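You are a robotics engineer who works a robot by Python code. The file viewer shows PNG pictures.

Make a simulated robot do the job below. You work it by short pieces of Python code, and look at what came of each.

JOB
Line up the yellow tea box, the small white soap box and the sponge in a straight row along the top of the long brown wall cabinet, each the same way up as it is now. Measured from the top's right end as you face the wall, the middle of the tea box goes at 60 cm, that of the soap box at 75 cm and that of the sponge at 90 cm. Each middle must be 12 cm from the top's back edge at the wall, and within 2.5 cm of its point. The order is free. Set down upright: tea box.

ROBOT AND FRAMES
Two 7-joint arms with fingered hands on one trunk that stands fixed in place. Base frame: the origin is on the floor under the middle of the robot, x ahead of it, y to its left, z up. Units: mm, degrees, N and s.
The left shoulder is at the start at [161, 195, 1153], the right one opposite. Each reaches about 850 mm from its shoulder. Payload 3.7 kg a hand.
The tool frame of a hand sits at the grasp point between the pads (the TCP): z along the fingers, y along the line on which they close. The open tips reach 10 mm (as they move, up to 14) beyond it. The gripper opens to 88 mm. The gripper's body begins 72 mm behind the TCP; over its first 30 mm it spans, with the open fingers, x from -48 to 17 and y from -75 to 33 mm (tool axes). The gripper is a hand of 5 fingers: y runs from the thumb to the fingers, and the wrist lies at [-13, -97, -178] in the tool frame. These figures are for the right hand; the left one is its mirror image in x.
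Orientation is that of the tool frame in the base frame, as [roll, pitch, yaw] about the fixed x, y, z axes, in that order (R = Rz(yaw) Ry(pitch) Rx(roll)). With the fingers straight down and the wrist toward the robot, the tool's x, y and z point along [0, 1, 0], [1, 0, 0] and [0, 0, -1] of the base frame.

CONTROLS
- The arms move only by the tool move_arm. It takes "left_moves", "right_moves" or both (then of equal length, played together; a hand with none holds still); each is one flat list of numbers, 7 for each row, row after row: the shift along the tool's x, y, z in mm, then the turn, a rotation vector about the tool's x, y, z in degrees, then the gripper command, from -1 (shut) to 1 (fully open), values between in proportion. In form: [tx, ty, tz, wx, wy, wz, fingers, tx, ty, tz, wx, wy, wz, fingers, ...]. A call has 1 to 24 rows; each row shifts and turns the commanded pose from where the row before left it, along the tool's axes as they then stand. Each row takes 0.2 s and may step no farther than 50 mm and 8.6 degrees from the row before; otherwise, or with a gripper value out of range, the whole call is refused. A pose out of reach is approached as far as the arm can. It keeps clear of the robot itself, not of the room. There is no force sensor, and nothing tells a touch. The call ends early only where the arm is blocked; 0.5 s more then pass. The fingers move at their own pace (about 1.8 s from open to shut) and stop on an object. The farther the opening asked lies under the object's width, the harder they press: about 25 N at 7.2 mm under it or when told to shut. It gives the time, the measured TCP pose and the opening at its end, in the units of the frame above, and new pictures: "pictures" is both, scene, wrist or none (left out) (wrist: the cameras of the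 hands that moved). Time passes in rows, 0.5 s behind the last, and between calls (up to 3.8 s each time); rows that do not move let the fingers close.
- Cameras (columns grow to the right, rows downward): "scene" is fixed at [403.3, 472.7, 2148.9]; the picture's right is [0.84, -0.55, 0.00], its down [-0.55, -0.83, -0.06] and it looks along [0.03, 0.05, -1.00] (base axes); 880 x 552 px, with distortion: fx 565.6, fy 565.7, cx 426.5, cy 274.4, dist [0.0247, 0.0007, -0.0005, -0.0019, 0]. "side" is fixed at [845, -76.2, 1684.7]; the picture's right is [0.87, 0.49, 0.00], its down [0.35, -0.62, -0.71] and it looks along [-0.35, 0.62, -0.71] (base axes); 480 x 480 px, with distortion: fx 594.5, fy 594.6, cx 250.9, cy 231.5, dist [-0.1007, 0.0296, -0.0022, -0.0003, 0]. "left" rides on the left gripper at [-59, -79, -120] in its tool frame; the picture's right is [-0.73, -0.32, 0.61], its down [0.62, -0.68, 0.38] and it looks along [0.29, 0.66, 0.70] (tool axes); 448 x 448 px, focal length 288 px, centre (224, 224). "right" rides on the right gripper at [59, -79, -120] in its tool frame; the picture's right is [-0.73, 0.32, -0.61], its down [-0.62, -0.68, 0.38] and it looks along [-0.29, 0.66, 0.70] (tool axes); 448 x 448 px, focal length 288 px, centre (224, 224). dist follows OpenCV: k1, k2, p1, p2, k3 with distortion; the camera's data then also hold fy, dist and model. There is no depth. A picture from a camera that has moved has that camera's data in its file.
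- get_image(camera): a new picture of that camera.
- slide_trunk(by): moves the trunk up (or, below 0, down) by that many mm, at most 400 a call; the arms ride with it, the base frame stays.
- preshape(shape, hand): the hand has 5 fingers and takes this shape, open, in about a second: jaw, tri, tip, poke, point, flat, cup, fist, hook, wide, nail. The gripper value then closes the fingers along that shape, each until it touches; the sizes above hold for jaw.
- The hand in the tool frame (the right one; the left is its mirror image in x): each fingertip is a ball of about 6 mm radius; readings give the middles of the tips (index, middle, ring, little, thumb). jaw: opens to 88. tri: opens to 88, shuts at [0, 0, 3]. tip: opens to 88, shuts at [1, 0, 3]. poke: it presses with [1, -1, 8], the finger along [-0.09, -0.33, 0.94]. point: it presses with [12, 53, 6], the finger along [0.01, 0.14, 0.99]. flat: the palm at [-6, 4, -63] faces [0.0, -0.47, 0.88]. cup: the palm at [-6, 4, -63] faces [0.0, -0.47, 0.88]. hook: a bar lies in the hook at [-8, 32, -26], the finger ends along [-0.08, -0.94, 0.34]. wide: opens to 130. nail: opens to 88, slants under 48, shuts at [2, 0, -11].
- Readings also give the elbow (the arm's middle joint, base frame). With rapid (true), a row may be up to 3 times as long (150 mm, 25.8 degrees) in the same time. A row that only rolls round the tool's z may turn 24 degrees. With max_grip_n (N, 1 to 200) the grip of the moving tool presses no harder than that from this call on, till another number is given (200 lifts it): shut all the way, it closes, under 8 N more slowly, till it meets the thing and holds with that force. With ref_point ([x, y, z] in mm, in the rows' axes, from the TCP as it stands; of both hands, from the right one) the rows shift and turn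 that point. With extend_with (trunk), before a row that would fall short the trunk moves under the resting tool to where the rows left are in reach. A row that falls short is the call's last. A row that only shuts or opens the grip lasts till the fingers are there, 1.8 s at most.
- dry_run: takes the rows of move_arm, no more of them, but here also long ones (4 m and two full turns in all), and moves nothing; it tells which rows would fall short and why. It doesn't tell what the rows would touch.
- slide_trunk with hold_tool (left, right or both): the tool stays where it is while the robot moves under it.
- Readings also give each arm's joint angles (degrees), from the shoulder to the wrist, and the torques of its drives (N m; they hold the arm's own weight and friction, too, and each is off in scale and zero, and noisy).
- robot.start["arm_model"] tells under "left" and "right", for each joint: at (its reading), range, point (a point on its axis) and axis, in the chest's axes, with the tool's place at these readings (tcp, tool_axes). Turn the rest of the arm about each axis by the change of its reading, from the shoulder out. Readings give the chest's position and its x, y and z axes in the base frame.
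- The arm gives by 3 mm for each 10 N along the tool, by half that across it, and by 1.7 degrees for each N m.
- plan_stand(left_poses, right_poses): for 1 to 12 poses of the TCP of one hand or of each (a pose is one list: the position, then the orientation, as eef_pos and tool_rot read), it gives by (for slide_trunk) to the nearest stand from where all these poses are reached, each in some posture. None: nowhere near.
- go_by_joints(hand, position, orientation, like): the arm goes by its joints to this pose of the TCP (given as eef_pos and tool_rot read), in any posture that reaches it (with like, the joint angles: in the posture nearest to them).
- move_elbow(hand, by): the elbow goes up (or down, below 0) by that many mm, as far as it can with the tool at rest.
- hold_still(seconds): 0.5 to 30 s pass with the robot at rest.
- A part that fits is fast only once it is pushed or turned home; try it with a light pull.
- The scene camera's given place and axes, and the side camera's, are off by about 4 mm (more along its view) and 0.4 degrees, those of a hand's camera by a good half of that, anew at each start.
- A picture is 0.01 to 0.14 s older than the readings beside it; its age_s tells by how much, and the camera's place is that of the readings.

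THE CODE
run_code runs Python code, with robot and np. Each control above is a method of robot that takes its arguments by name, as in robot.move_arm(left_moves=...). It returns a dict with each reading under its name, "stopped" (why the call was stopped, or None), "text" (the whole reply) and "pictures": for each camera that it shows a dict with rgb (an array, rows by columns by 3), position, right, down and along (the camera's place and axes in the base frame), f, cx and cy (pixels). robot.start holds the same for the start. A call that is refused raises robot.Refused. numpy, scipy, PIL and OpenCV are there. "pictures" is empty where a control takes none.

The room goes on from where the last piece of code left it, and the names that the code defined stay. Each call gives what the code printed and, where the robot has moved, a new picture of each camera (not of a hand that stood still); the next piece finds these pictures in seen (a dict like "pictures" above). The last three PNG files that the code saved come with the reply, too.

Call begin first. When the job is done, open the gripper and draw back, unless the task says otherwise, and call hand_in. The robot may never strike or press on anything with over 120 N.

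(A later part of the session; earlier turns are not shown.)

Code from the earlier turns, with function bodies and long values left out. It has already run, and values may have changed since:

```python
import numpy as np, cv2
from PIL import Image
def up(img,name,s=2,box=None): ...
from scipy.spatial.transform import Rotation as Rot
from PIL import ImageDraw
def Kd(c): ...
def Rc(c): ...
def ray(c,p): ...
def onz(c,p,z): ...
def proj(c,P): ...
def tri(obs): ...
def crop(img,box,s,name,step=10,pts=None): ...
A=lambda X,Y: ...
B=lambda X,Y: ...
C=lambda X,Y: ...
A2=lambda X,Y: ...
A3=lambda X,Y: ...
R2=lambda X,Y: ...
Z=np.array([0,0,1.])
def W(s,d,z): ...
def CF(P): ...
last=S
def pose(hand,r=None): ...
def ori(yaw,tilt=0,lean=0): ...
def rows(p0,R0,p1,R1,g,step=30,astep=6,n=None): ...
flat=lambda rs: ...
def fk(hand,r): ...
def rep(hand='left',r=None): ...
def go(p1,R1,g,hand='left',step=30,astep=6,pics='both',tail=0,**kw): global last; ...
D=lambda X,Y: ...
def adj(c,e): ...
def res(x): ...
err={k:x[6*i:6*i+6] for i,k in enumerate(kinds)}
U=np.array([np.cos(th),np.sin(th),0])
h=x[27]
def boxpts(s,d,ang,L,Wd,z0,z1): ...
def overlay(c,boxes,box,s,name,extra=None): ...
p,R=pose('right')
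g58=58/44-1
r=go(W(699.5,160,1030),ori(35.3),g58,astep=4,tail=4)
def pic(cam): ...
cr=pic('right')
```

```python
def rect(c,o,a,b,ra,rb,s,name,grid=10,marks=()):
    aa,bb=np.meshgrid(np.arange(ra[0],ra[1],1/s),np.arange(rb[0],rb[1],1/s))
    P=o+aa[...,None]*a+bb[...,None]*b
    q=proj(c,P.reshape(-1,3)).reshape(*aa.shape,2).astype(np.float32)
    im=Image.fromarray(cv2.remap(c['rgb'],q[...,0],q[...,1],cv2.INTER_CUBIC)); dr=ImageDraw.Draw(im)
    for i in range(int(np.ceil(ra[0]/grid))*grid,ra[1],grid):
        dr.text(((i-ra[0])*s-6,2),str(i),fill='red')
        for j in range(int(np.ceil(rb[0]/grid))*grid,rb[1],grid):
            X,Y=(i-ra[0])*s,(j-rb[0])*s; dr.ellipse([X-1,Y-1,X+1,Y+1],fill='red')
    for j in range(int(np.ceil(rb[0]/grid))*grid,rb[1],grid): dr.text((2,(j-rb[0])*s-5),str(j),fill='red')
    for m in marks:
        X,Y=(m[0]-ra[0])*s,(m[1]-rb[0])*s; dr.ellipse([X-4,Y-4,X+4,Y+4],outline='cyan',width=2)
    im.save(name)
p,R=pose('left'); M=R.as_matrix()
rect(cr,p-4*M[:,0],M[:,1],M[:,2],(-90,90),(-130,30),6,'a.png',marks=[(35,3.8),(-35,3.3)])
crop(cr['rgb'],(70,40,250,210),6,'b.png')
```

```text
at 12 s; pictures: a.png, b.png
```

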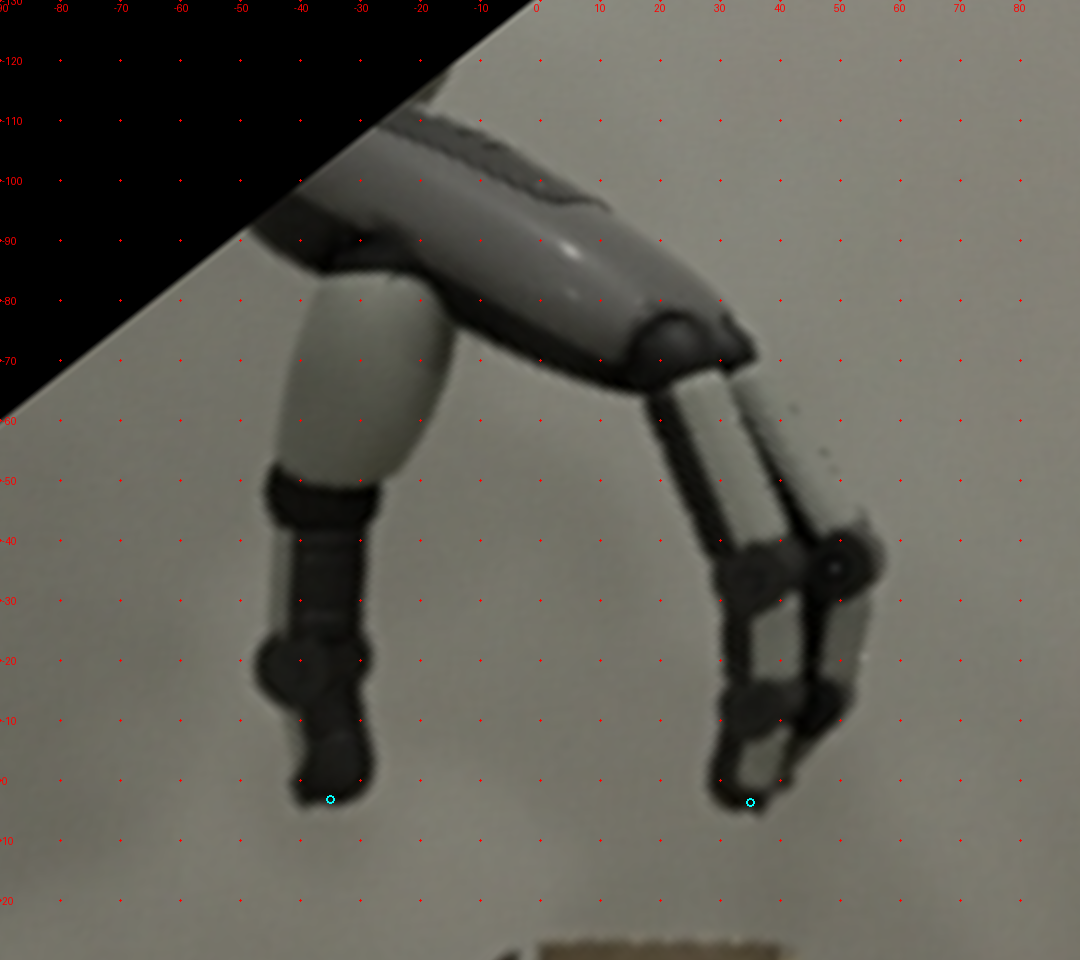

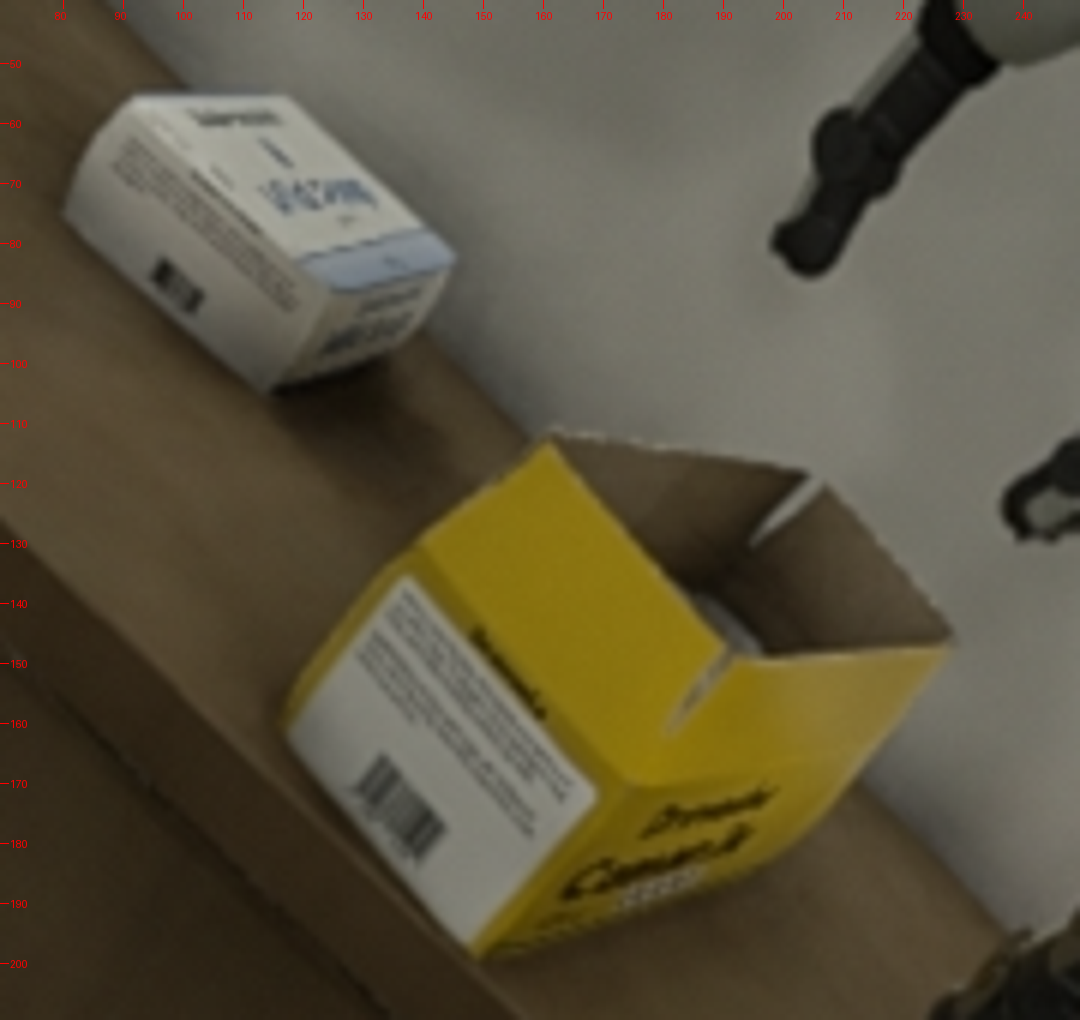

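```python
def settle(p1,R1,g,hand='left',**kw):
    r=go(p1,R1,g,hand=hand,tail=2,**kw)
    p,R=pose(hand)
    if np.linalg.norm(p-p1)>1.2 and not r['stopped']: r=go(p1,R1,g,hand=hand,tail=1,**kw)
    return r
def tips(r=None,hand='left'):
    r=r or last; p,R=pose(hand,r); return p+R.apply(r[hand+'_fingertips'])
go(W(699.5,165,1030),ori(35.3),1,tail=3,pics='none')
r=settle(W(699.5,166,995),ori(35.3),1,step=12)
cr=pic('right'); cl=pic('left')
tb=[boxpts(699.5,163.7,9.8,135,58,h,h+48),boxpts(699.5,163.7,9.8,124,53,h+79,h+80)]
overlay(cr,tb,(70,10,290,220),5,'a.png',extra=tips()); overlay(cl,tb,(150,130,448,448),3.5,'b.png',extra=tips())
```

```text
left stopped None tcp [ 626.5  411.2 1029.6] cab [ 700.25  164.42 1029.6 ] rot [179.8, 0.0, 35.3] open 81.6 
 q [-48.2, 105.5, 74.3, 82.5, 123.0, -69.3, -51.5] tq [11.72, 4.42, 7.24, -0.46, 0.43, 0.3, -0.03] elbow cab [1019.33  345.96 1181.5 ] wrist cab [ 792.31  135.34 1208.19]
left stopped None tcp [626.9 407.6 997.5] cab [697.43 166.69 997.5 ] rot [179.8, 0.0, 35.3] open 83.0 
 q [-50.9, 104.9, 72.3, 84.0, 123.4, -64.8, -53.3] tq [11.47, 3.59, 6.96, -0.66, 0.43, 0.38, -0.06] elbow cab [1018.98  347.17 1173.8 ] wrist cab [ 790.98  138.24 1175.44]
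left stopped None tcp [626.  410.2 994.5] cab [699.9  165.48 994.5 ] rot [-179.7, 0.1, 35.3] open 83.0 
 q [-51.1, 105.0, 72.1, 83.6, 123.4, -65.0, -53.6] tq [11.54, 3.58, 7.19, -0.72, 0.49, 0.36, -0.04] elbow cab [1023.78  344.61 1178.5 ] wrist cab [ 791.66  136.6  1172.96]
at 15 s; pictures: scene, left, side, a.png, b.png
```

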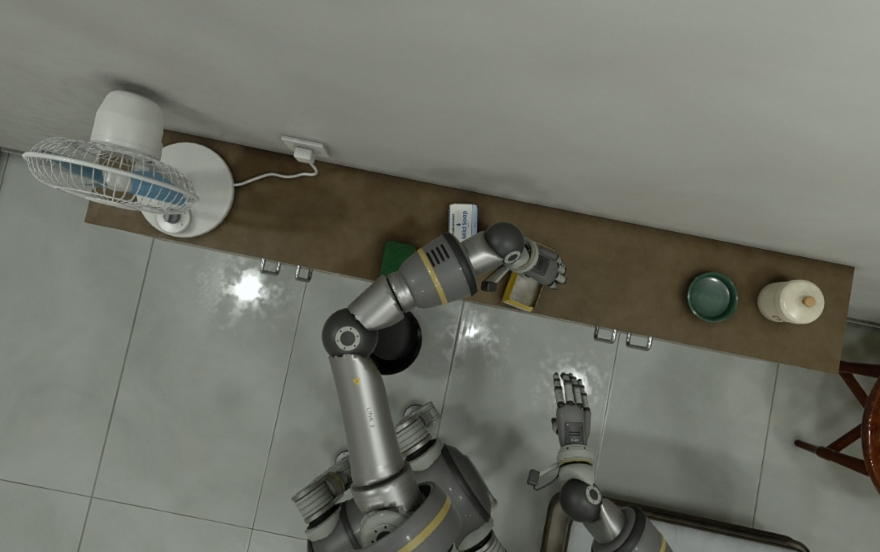

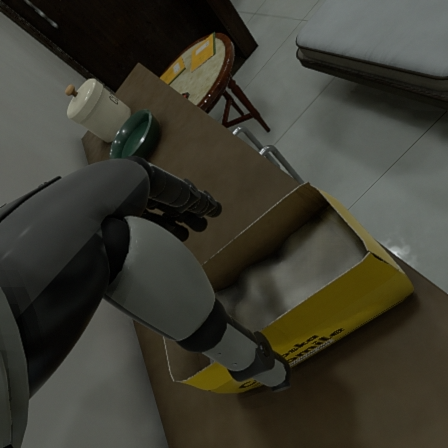

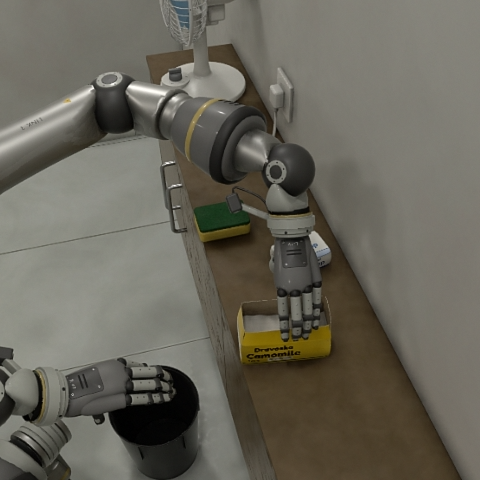

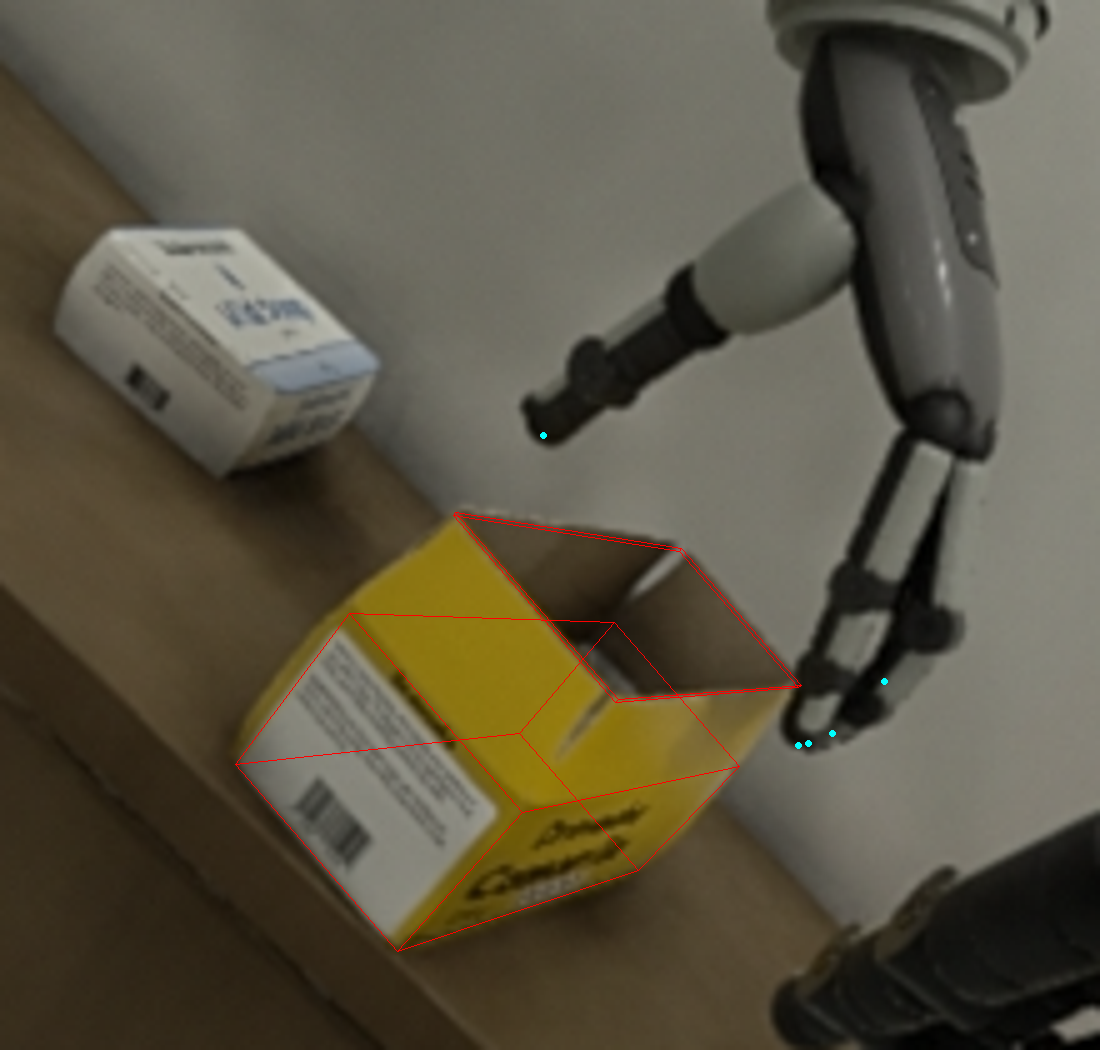

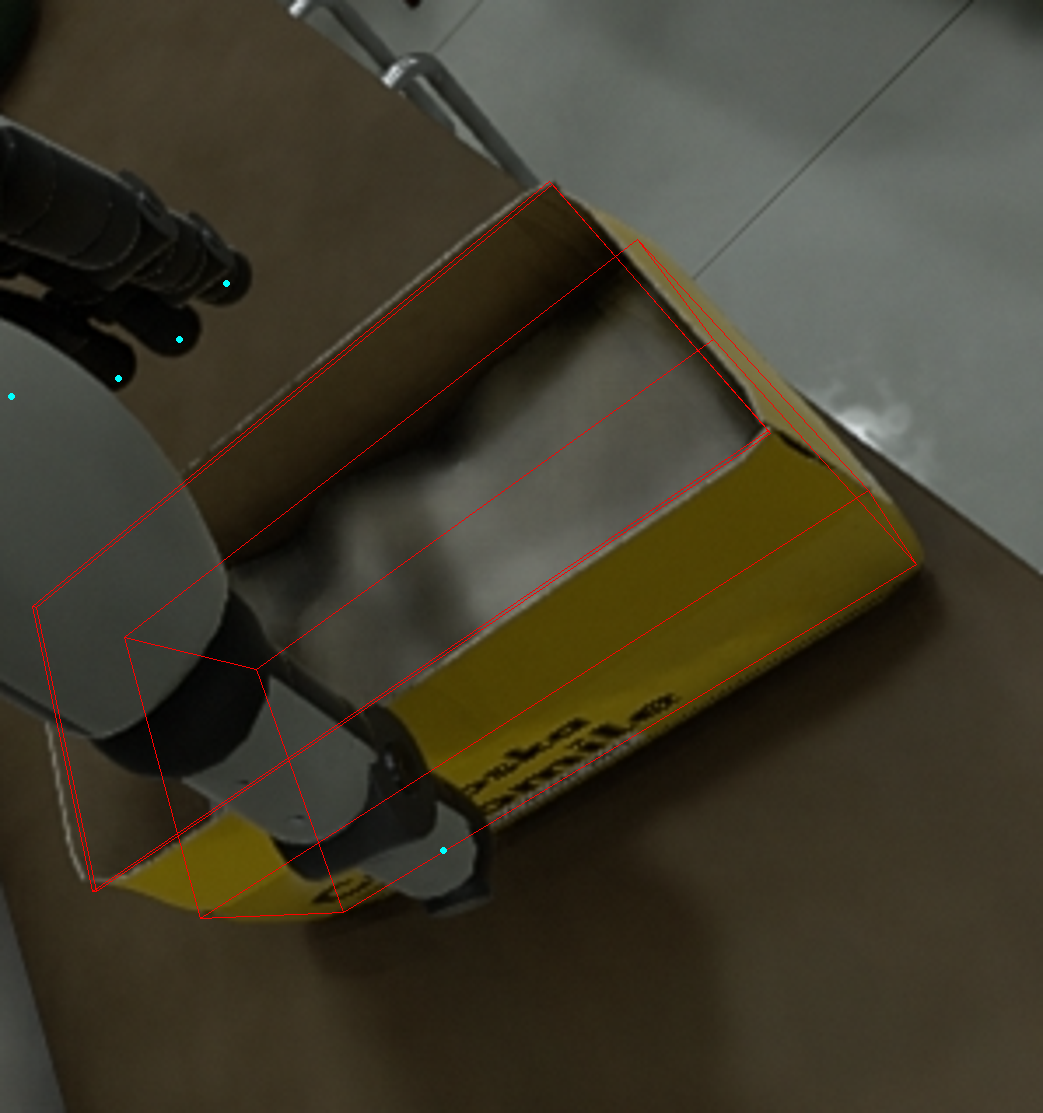

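```python
r=settle(W(699.5,166,945),ori(35.3),1,step=8)
print(r['left_fingertips'])
cr=pic('right'); cl=pic('left')
overlay(cr,[],(70,10,290,220),5,'a.png',extra=tips()); overlay(cl,tb,(100,100,448,448),3,'b.png',extra=tips())
```

```text
left stopped None tcp [627.5 409.1 944.9] cab [698.06 165.2  944.9 ] rot [179.8, 0.1, 35.3] open 83.0 
 q [-46.9, 106.2, 57.9, 83.9, 129.3, -56.0, -59.8] tq [12.36, 4.51, 7.18, -0.75, 0.28, 0.17, 0.02] elbow cab [1015.15  341.38 1176.3 ] wrist cab [ 792.71  136.   1121.65]
left stopped None tcp [625.5 409.1 941.9] cab [699.48 166.61 941.9 ] rot [-179.8, -0.1, 35.4] open 80.5 
 q [-46.5, 105.9, 57.7, 84.5, 128.5, -55.9, -59.2] tq [11.67, 4.65, 7.38, -0.97, 0.45, 0.29, -0.03] elbow cab [1016.29  343.78 1178.  ] wrist cab [ 793.35  138.   1122.48]
[[-5.0, 48.0, 2.3], [9.2, 49.7, 3.7], [23.2, 49.8, 0.8], [35.5, 47.7, -15.6], [0.0, -49.9, 1.0]]
at 18 s; pictures: scene, left, side, a.png, b.png
```

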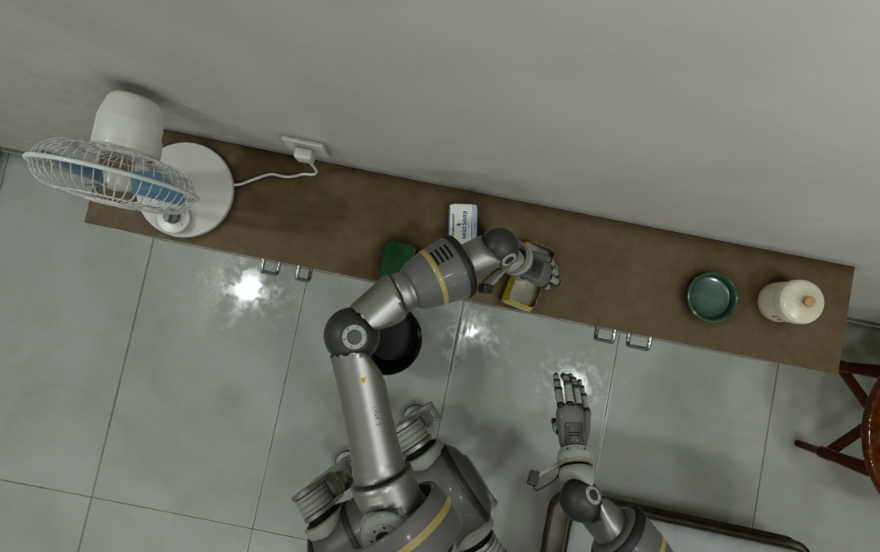

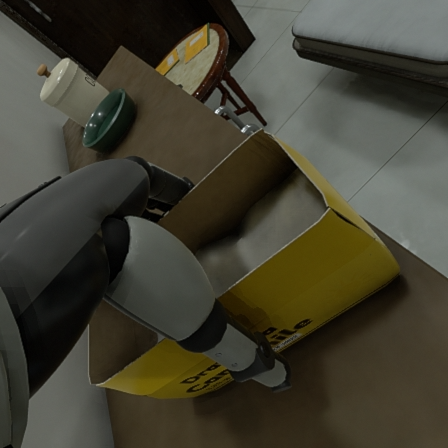

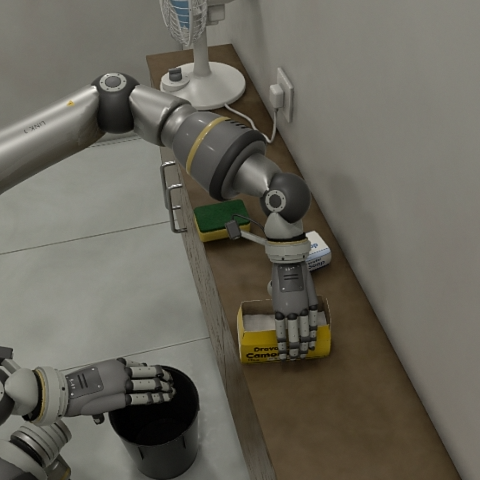

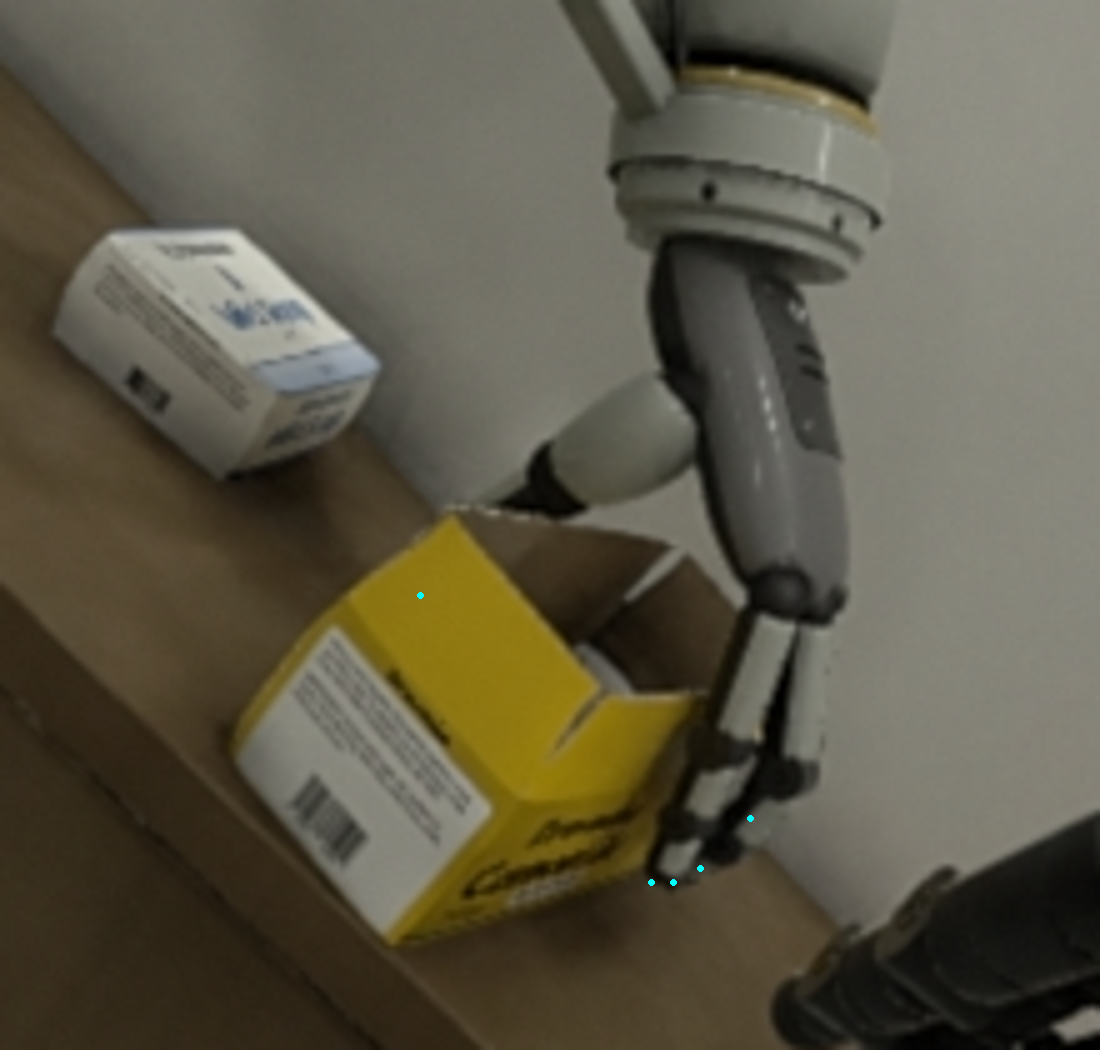

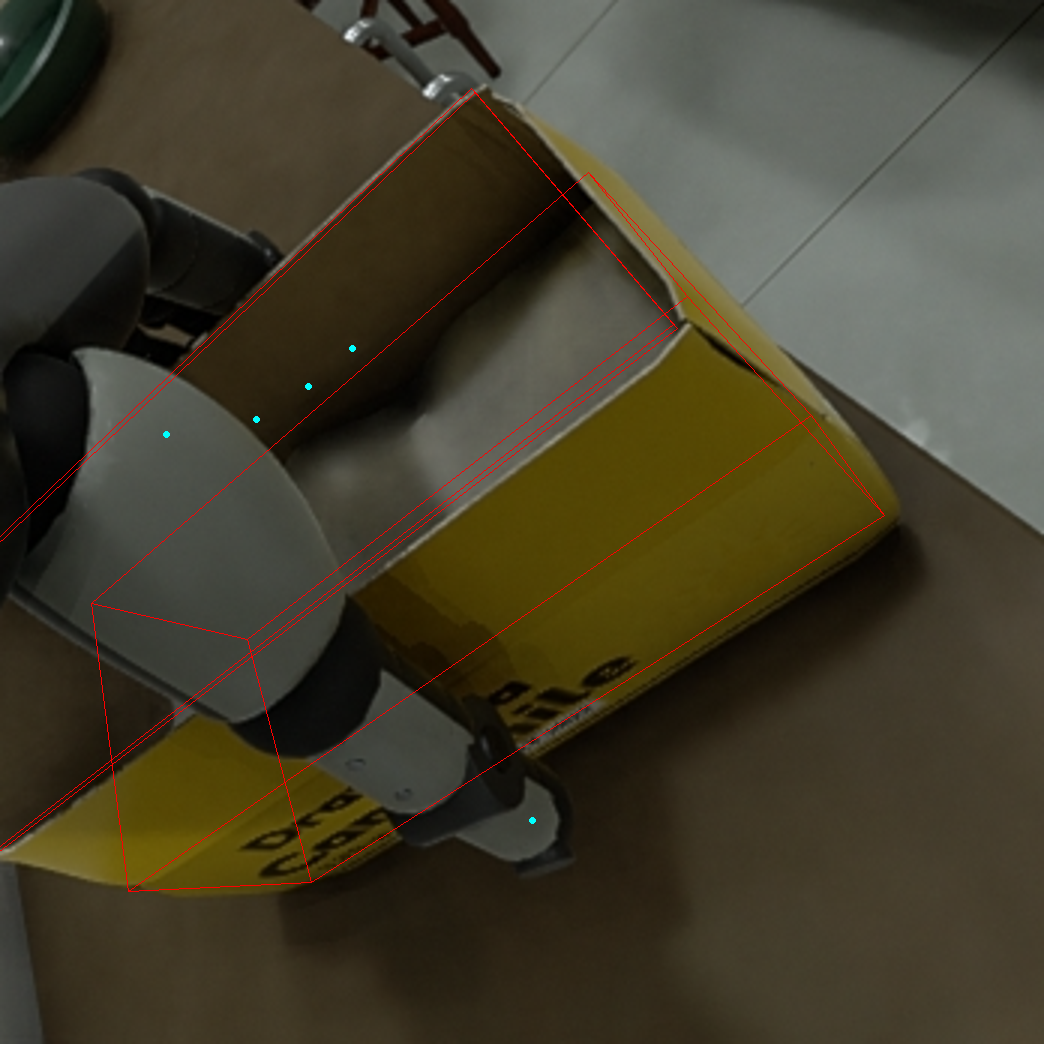

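```python
def rel(dv,g,hand='left',n=1,tail=2,rot=None,pics='both',**kw):
    global last
    p,R=pose(hand); R1=R if rot is None else Rot.from_euler('z',rot,degrees=True)*R
    rs=rows(p,R,p+np.array(dv,float),R1,g,n=n)+[[0]*6+[g]]*tail
    last=robot.move_arm(**{hand+'_moves':flat(rs)},pictures=pics,**kw); rep(hand); return last
rel(6*Z+1*U,1,n=2,pics='none')
cr=pic('right'); overlay(cr,tb,(70,10,290,220),5,'a.png',extra=tips())
r=rel([0,0,0],-1,tail=6,max_grip_n=8)
print(r['text'])
cr=pic('right'); cl=pic('left')
overlay(cr,tb,(70,10,290,220),5,'b.png',extra=tips()); overlay(cl,tb,(100,100,448,448),3,'c.png',extra=tips())
```

```text
left stopped None tcp [623.4 411.5 948.7] cab [702.66 166.39 948.7 ] rot [-179.8, -0.1, 35.4] open 82.9 
 q [-45.8, 105.6, 57.8, 84.5, 128.3, -56.8, -59.0] tq [11.78, 5.21, 6.97, -0.92, 0.4, 0.26, 0.0] elbow cab [1018.27  345.47 1179.6 ] wrist cab [ 795.38  137.45 1127.74]
left stopped None tcp [624.  411.6 949.5] cab [702.31 165.9  949.5 ] rot [-179.7, -0.1, 35.4] open 64.2 
 q [-45.7, 105.7, 57.8, 84.5, 128.2, -56.8, -58.8] tq [10.94, 4.68, 6.5, -0.88, 0.2, 0.21, -0.08] elbow cab [1018.27  345.47 1179.6 ] wrist cab [ 794.49  137.76 1128.81]
clock: 21.6
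left_eef_pos: [624.0, 411.6, 949.5]
left_tool_rot: [-179.7, -0.1, 35.4]
left_opening: 64.2
left_shape: jaw
left_fingertips: [[-5.8, 44.9, 3.9], [8.9, 37.0, 3.7], [22.6, 36.8, 0.1], [35.5, 46.1, -14.6], [-0.7, -36.5, 2.5]]
left_joint angles: [-45.7, 105.7, 57.8, 84.5, 128.2, -56.8, -58.8]
left_joint torques: [10.94, 4.68, 6.5, -0.88, 0.2, 0.21, -0.08]
left_elbow: [273.4, 507.3, 1179.6]
right_eef_pos: [524.4, 180.4, 1000.9]
right_tool_rot: [160.0, -0.5, 145.0]
right_opening: 87.5
right_shape: jaw
right_fingertips: [[5.1, 48.6, 1.9], [-9.1, 50.6, 1.8], [-23.0, 50.0, 0.5], [-36.4, 48.1, -16.0], [1.2, -50.1, 1.1]]
right_joint angles: [111.2, 16.0, -92.0, 119.4, -141.8, 55.2, -114.1]
right_joint torques: [15.57, -0.11, 8.87, 0.03, -0.46, -0.32, 0.07]
right_elbow: [491.1, -257.2, 1144.1]
left joints allow a turn about the tool's z of: [120.0, -210.0]
trunk travel left (down, up): [-175.0, 240.0]
chest position: [143.7, 0.3, 1159.1]
chest axes: [[0.9254, 0.0001, -0.3789], [0.0, 1.0, 0.0002], [0.3789, -0.0002, 0.9254]]
at 22 s; pictures: scene, left, side, a.png, b.png, c.png
```

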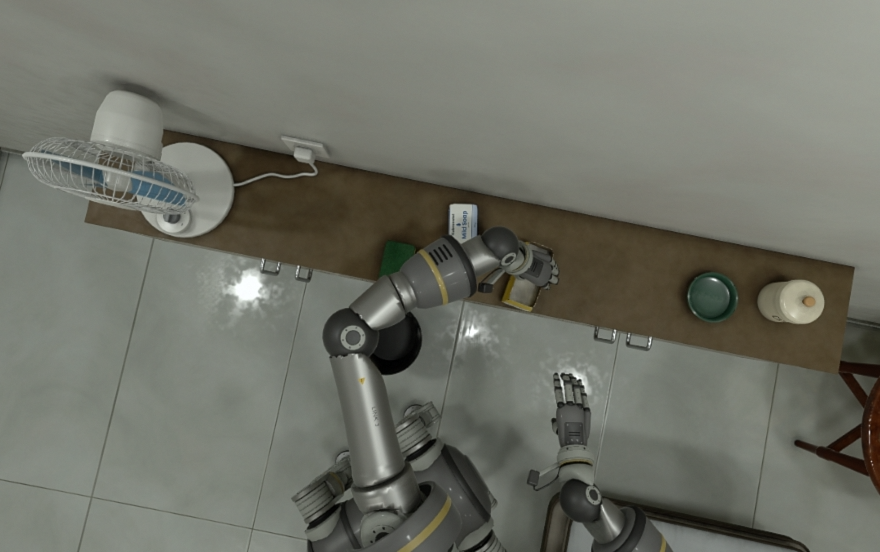

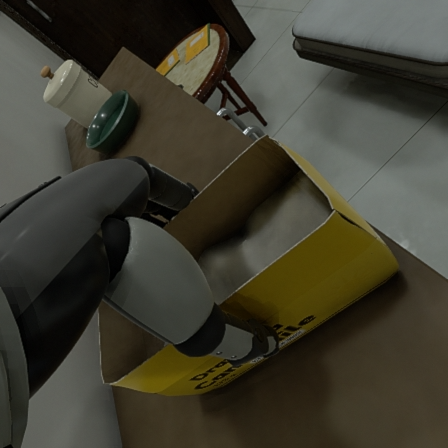

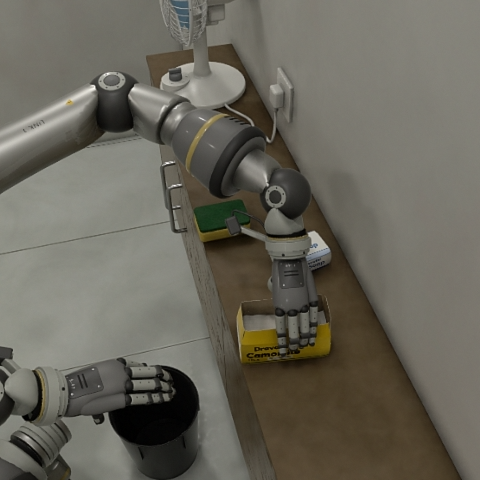

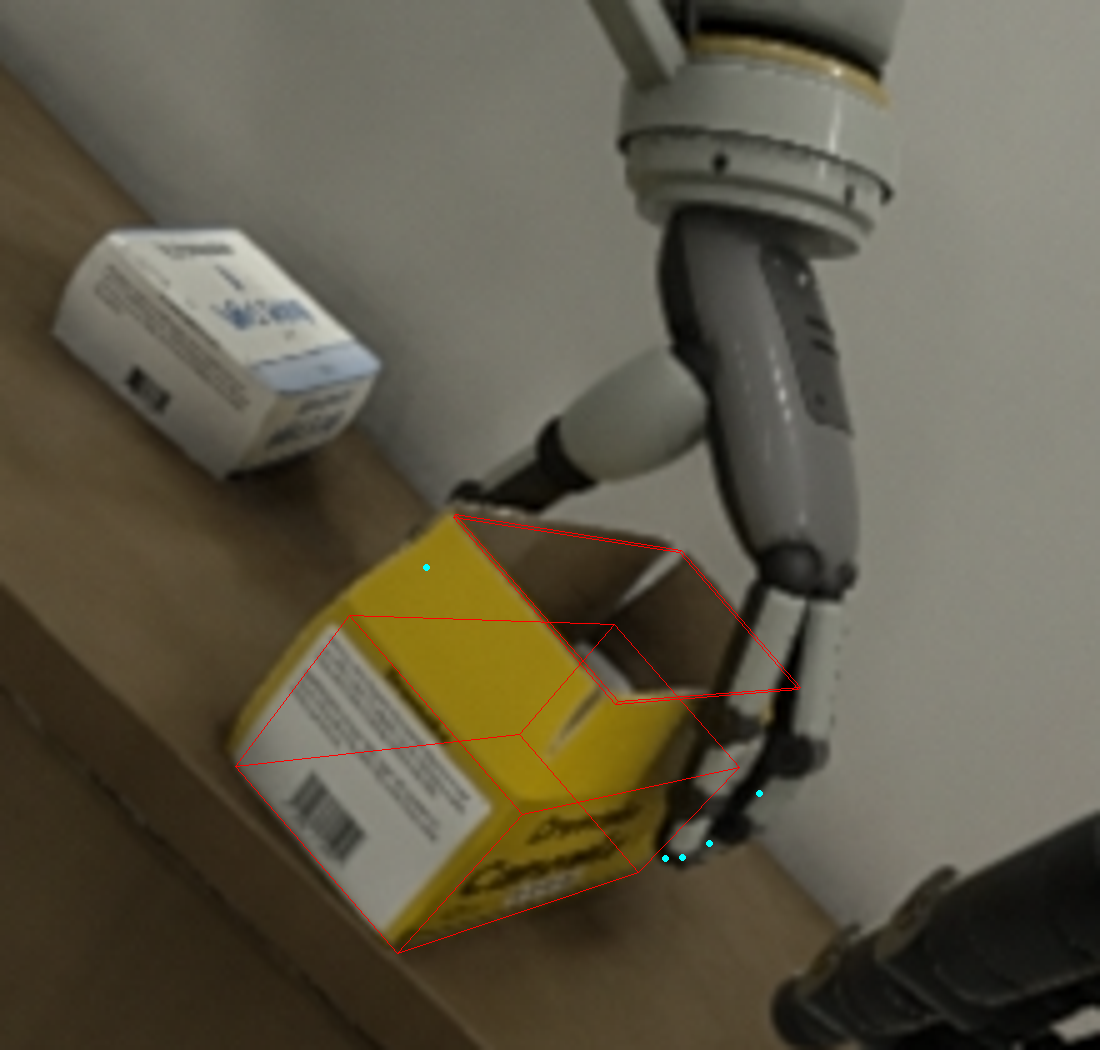

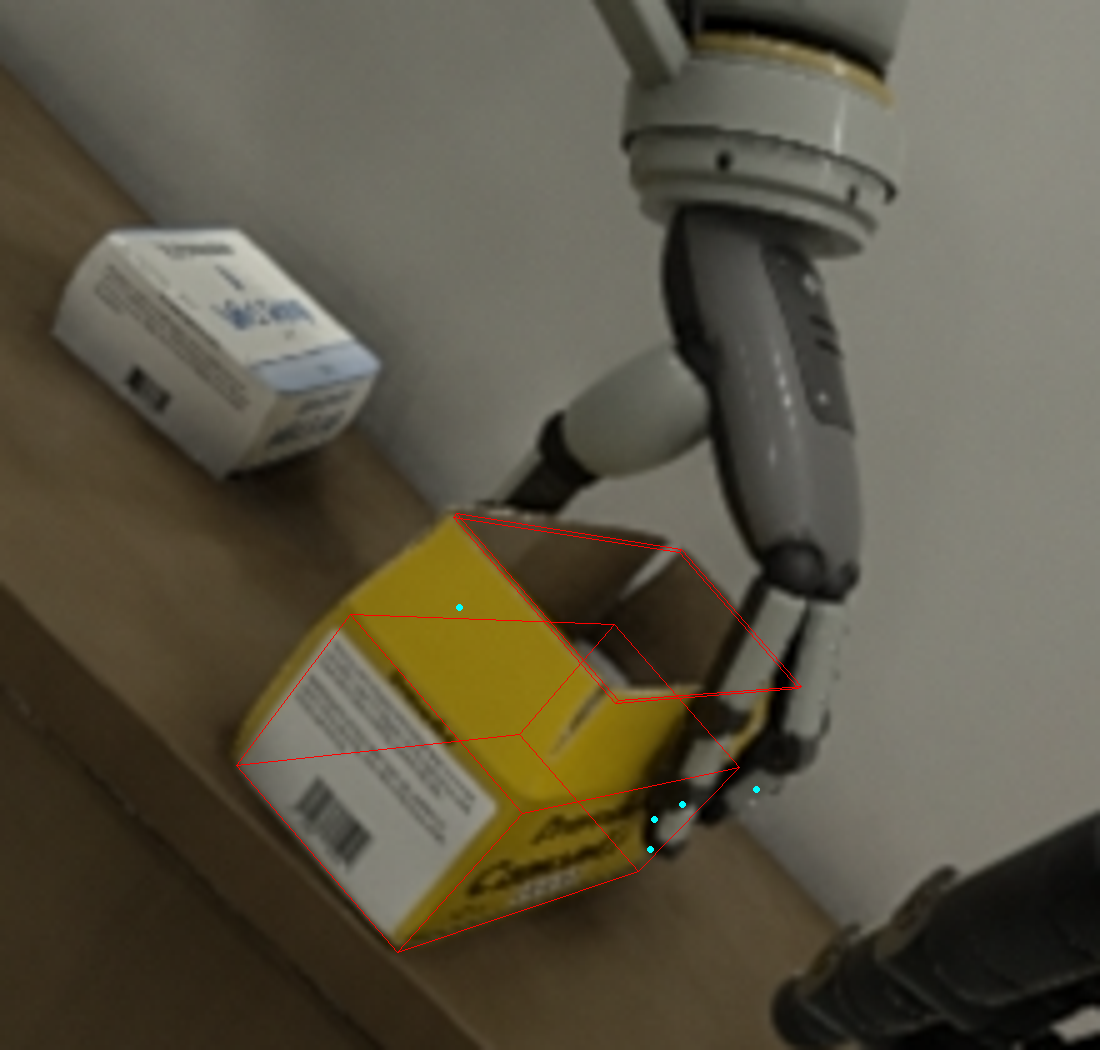

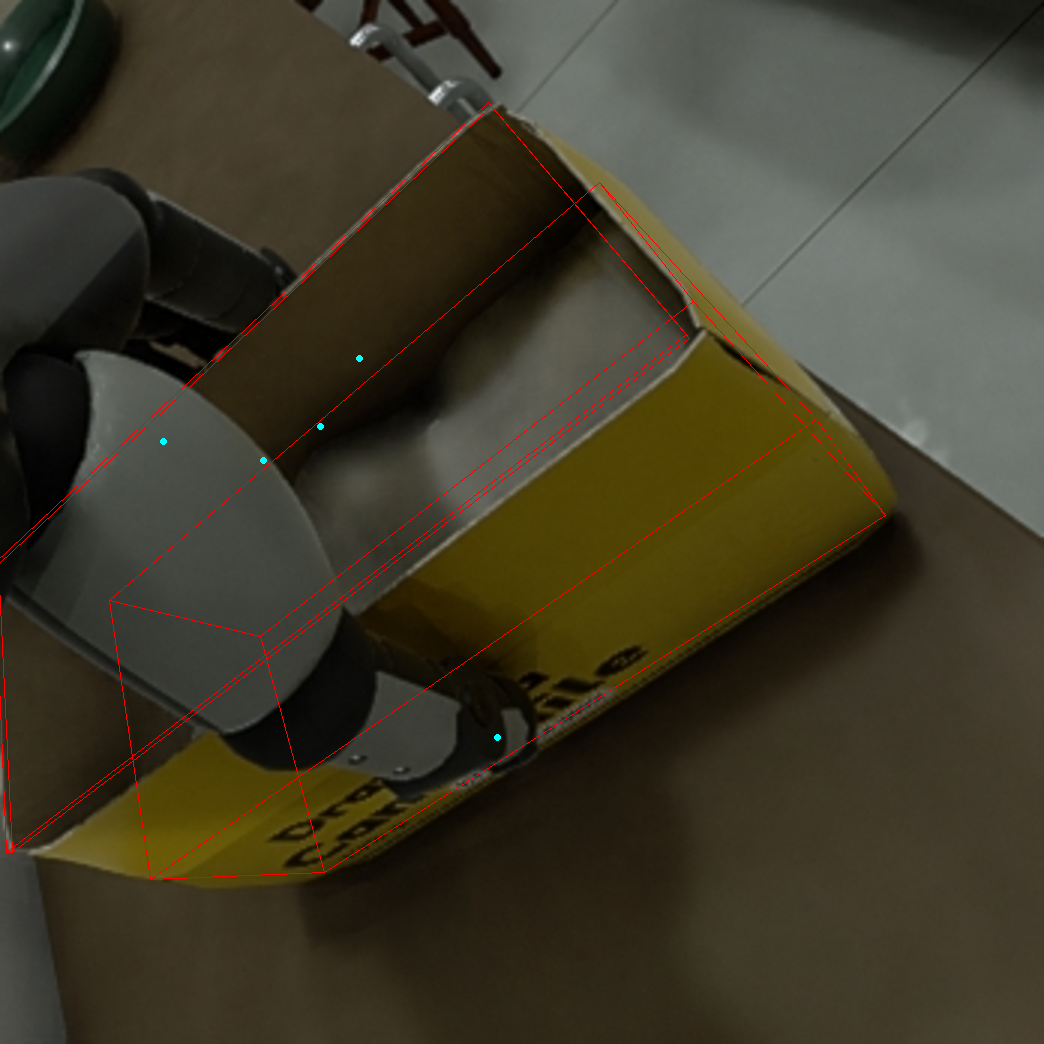

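```python
pg,Rg=pose('left'); img_g=r['pictures']['left']['rgb']
r=rel(25*Z,-1,n=6)
print(r['left_fingertips'])
cr=pic('right'); cl=pic('left')
p,R=pose('left'); mv=lambda b:p+(R*Rg.inv()).apply(b-pg)
tb=[boxpts(701.5,164,9.8,137,60,h,h+48),boxpts(701.5,164,9.8,125,54,h+79,h+80)]
overlay(cr,[mv(b) for b in tb],(70,10,290,220),5,'a.png',extra=tips())
up(np.hstack([img_g,cl['rgb']]),'b.png',1.8)
```

```text
left stopped None tcp [624.5 411.9 975.4] cab [702.16 165.33 975.4 ] rot [-179.8, -0.1, 35.4] open 66.2 
 q [-42.6, 105.6, 58.3, 84.5, 127.5, -59.9, -56.8] tq [12.26, 6.5, 7.76, -0.94, 0.54, 0.35, -0.01] elbow cab [1018.76  343.7  1184.6 ] wrist cab [ 794.42  136.91 1153.6 ]
[[-5.0, 45.2, 1.9], [9.2, 37.8, 2.2], [23.2, 38.3, 0.6], [36.4, 43.6, -14.1], [0.3, -35.8, 3.1]]
at 23 s; pictures: scene, left, side, a.png, b.png
```

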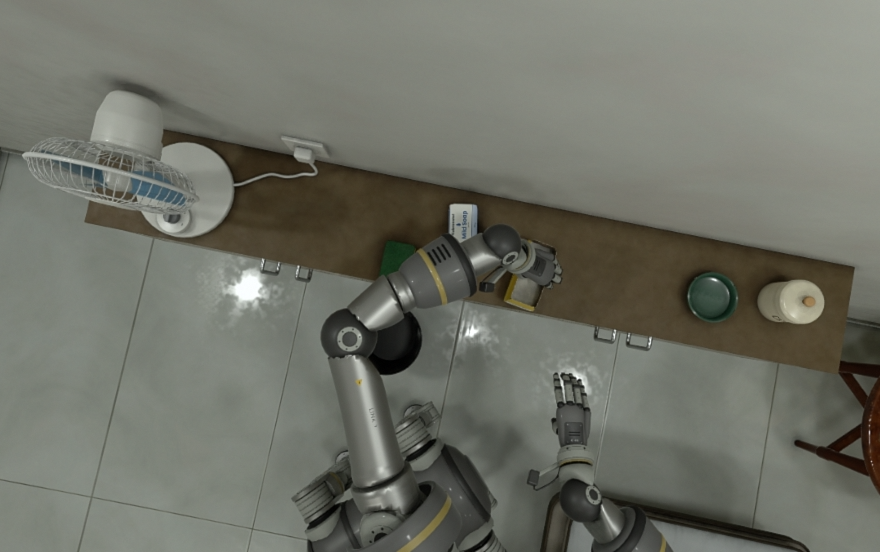

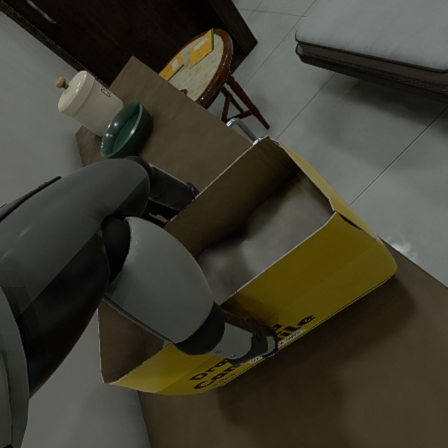

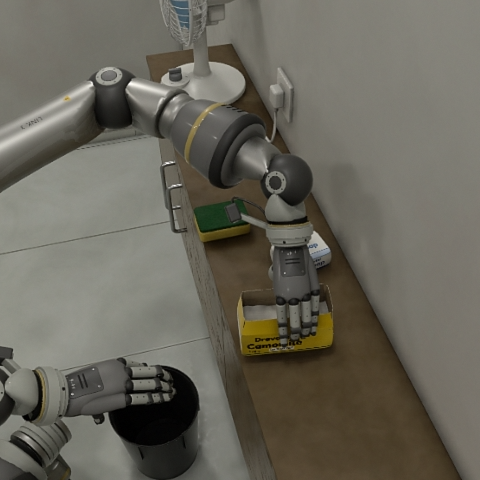

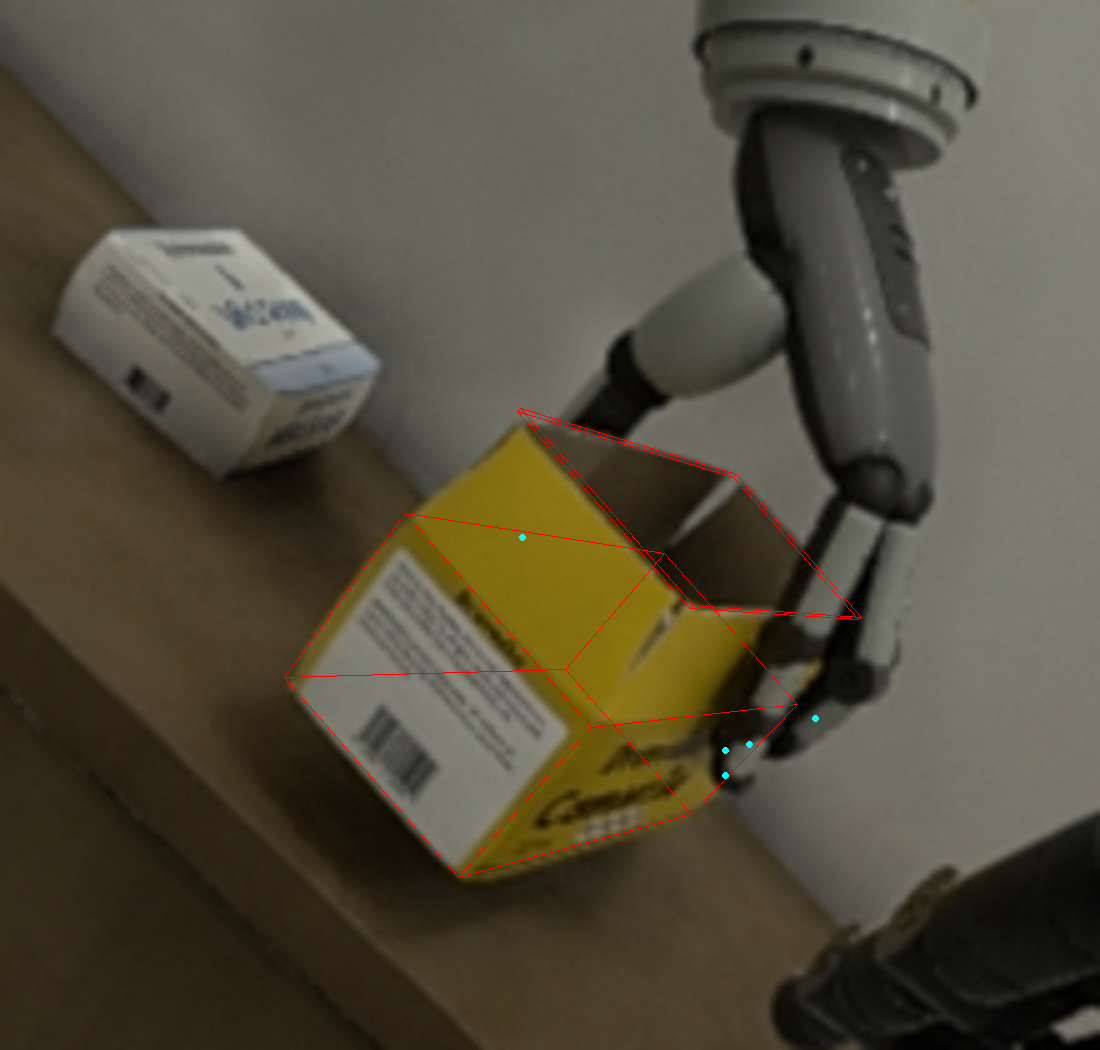

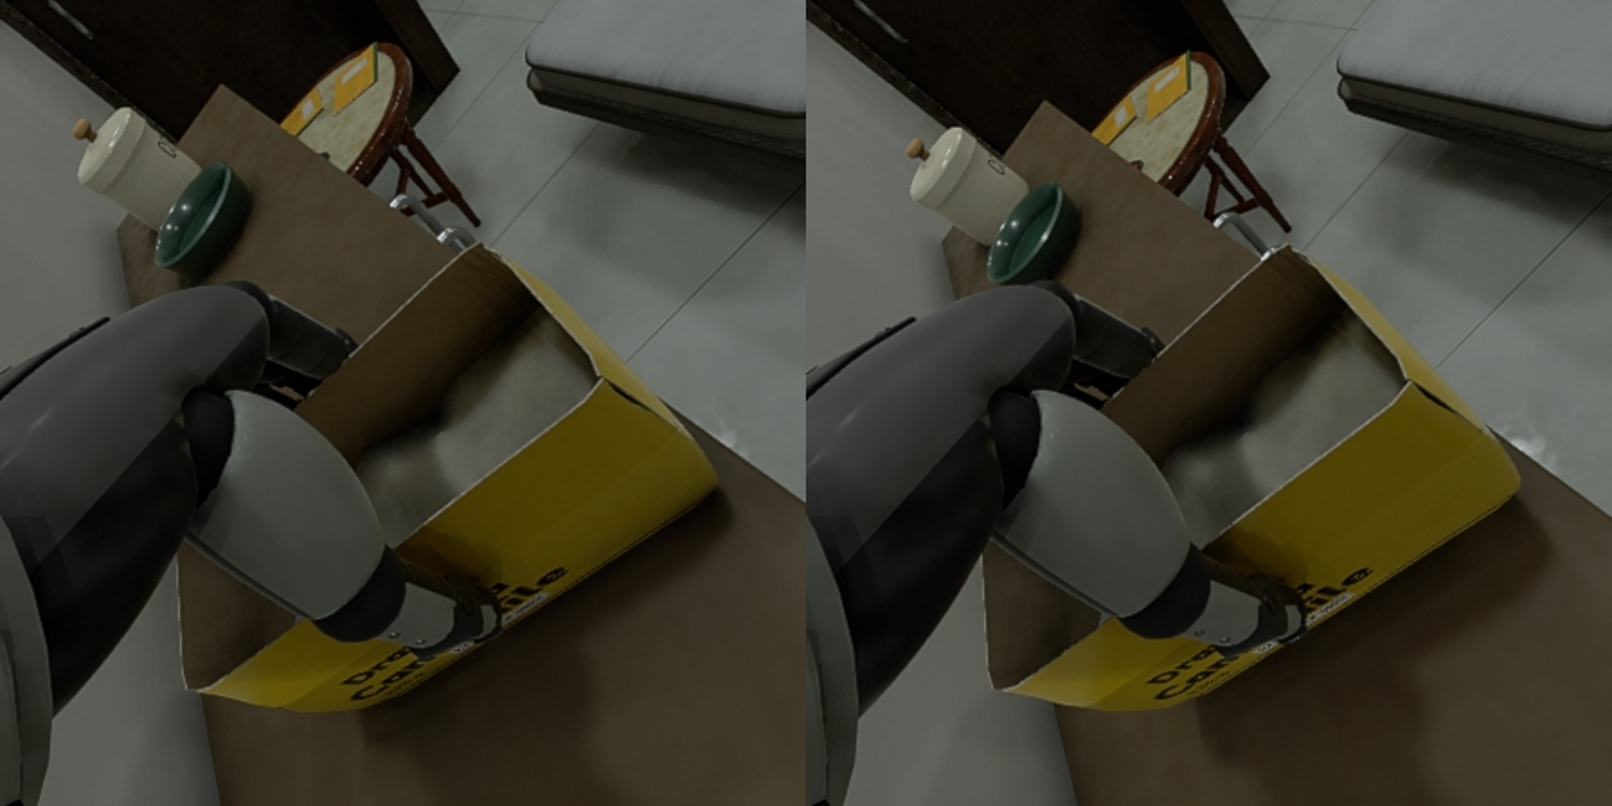

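```python
r=go(W(601,122,975),ori(45.1),-1,step=8,astep=2,tail=2,pics='none')
r=go(W(601,122,955),ori(45.1),-1,step=4,tail=2)
cr=pic('right'); cl=pic('left')
p,R=pose('left'); mv=lambda b:p+(R*Rg.inv()).apply(b-pg)
print(CF(mv(W(701.5,164,h))))
overlay(cr,[mv(b) for b in tb],(100,40,320,260),5,'a.png',extra=tips())
up(np.hstack([img_g,cl['rgb']]),'b.png',1.8)
```

```text
left stopped None tcp [727.2 368.6 974.7] cab [598.84 123.55 974.7 ] rot [-179.8, 0.1, 44.7] open 62.1 
 q [-49.6, 124.0, 58.9, 67.6, 133.3, -52.3, -49.7] tq [17.6, 3.58, 6.99, -1.7, 0.42, 0.46, 0.02] elbow cab [ 918.23  317.82 1200.2 ] wrist cab [ 694.93  109.19 1152.72]
left stopped None tcp [726.7 371.  956.8] cab [600.88 122.2  956.8 ] rot [179.7, 0.0, 45.4] open 62.1 
 q [-51.7, 123.5, 59.0, 67.6, 133.9, -50.2, -50.9] tq [16.99, 3.82, 6.94, -2.04, 0.44, 0.42, 0.02] elbow cab [ 919.84  312.94 1196.9 ] wrist cab [ 699.51  108.04 1134.09]
[599.96 120.27 912.38]
at 28 s; pictures: scene, left, side, a.png, b.png
```

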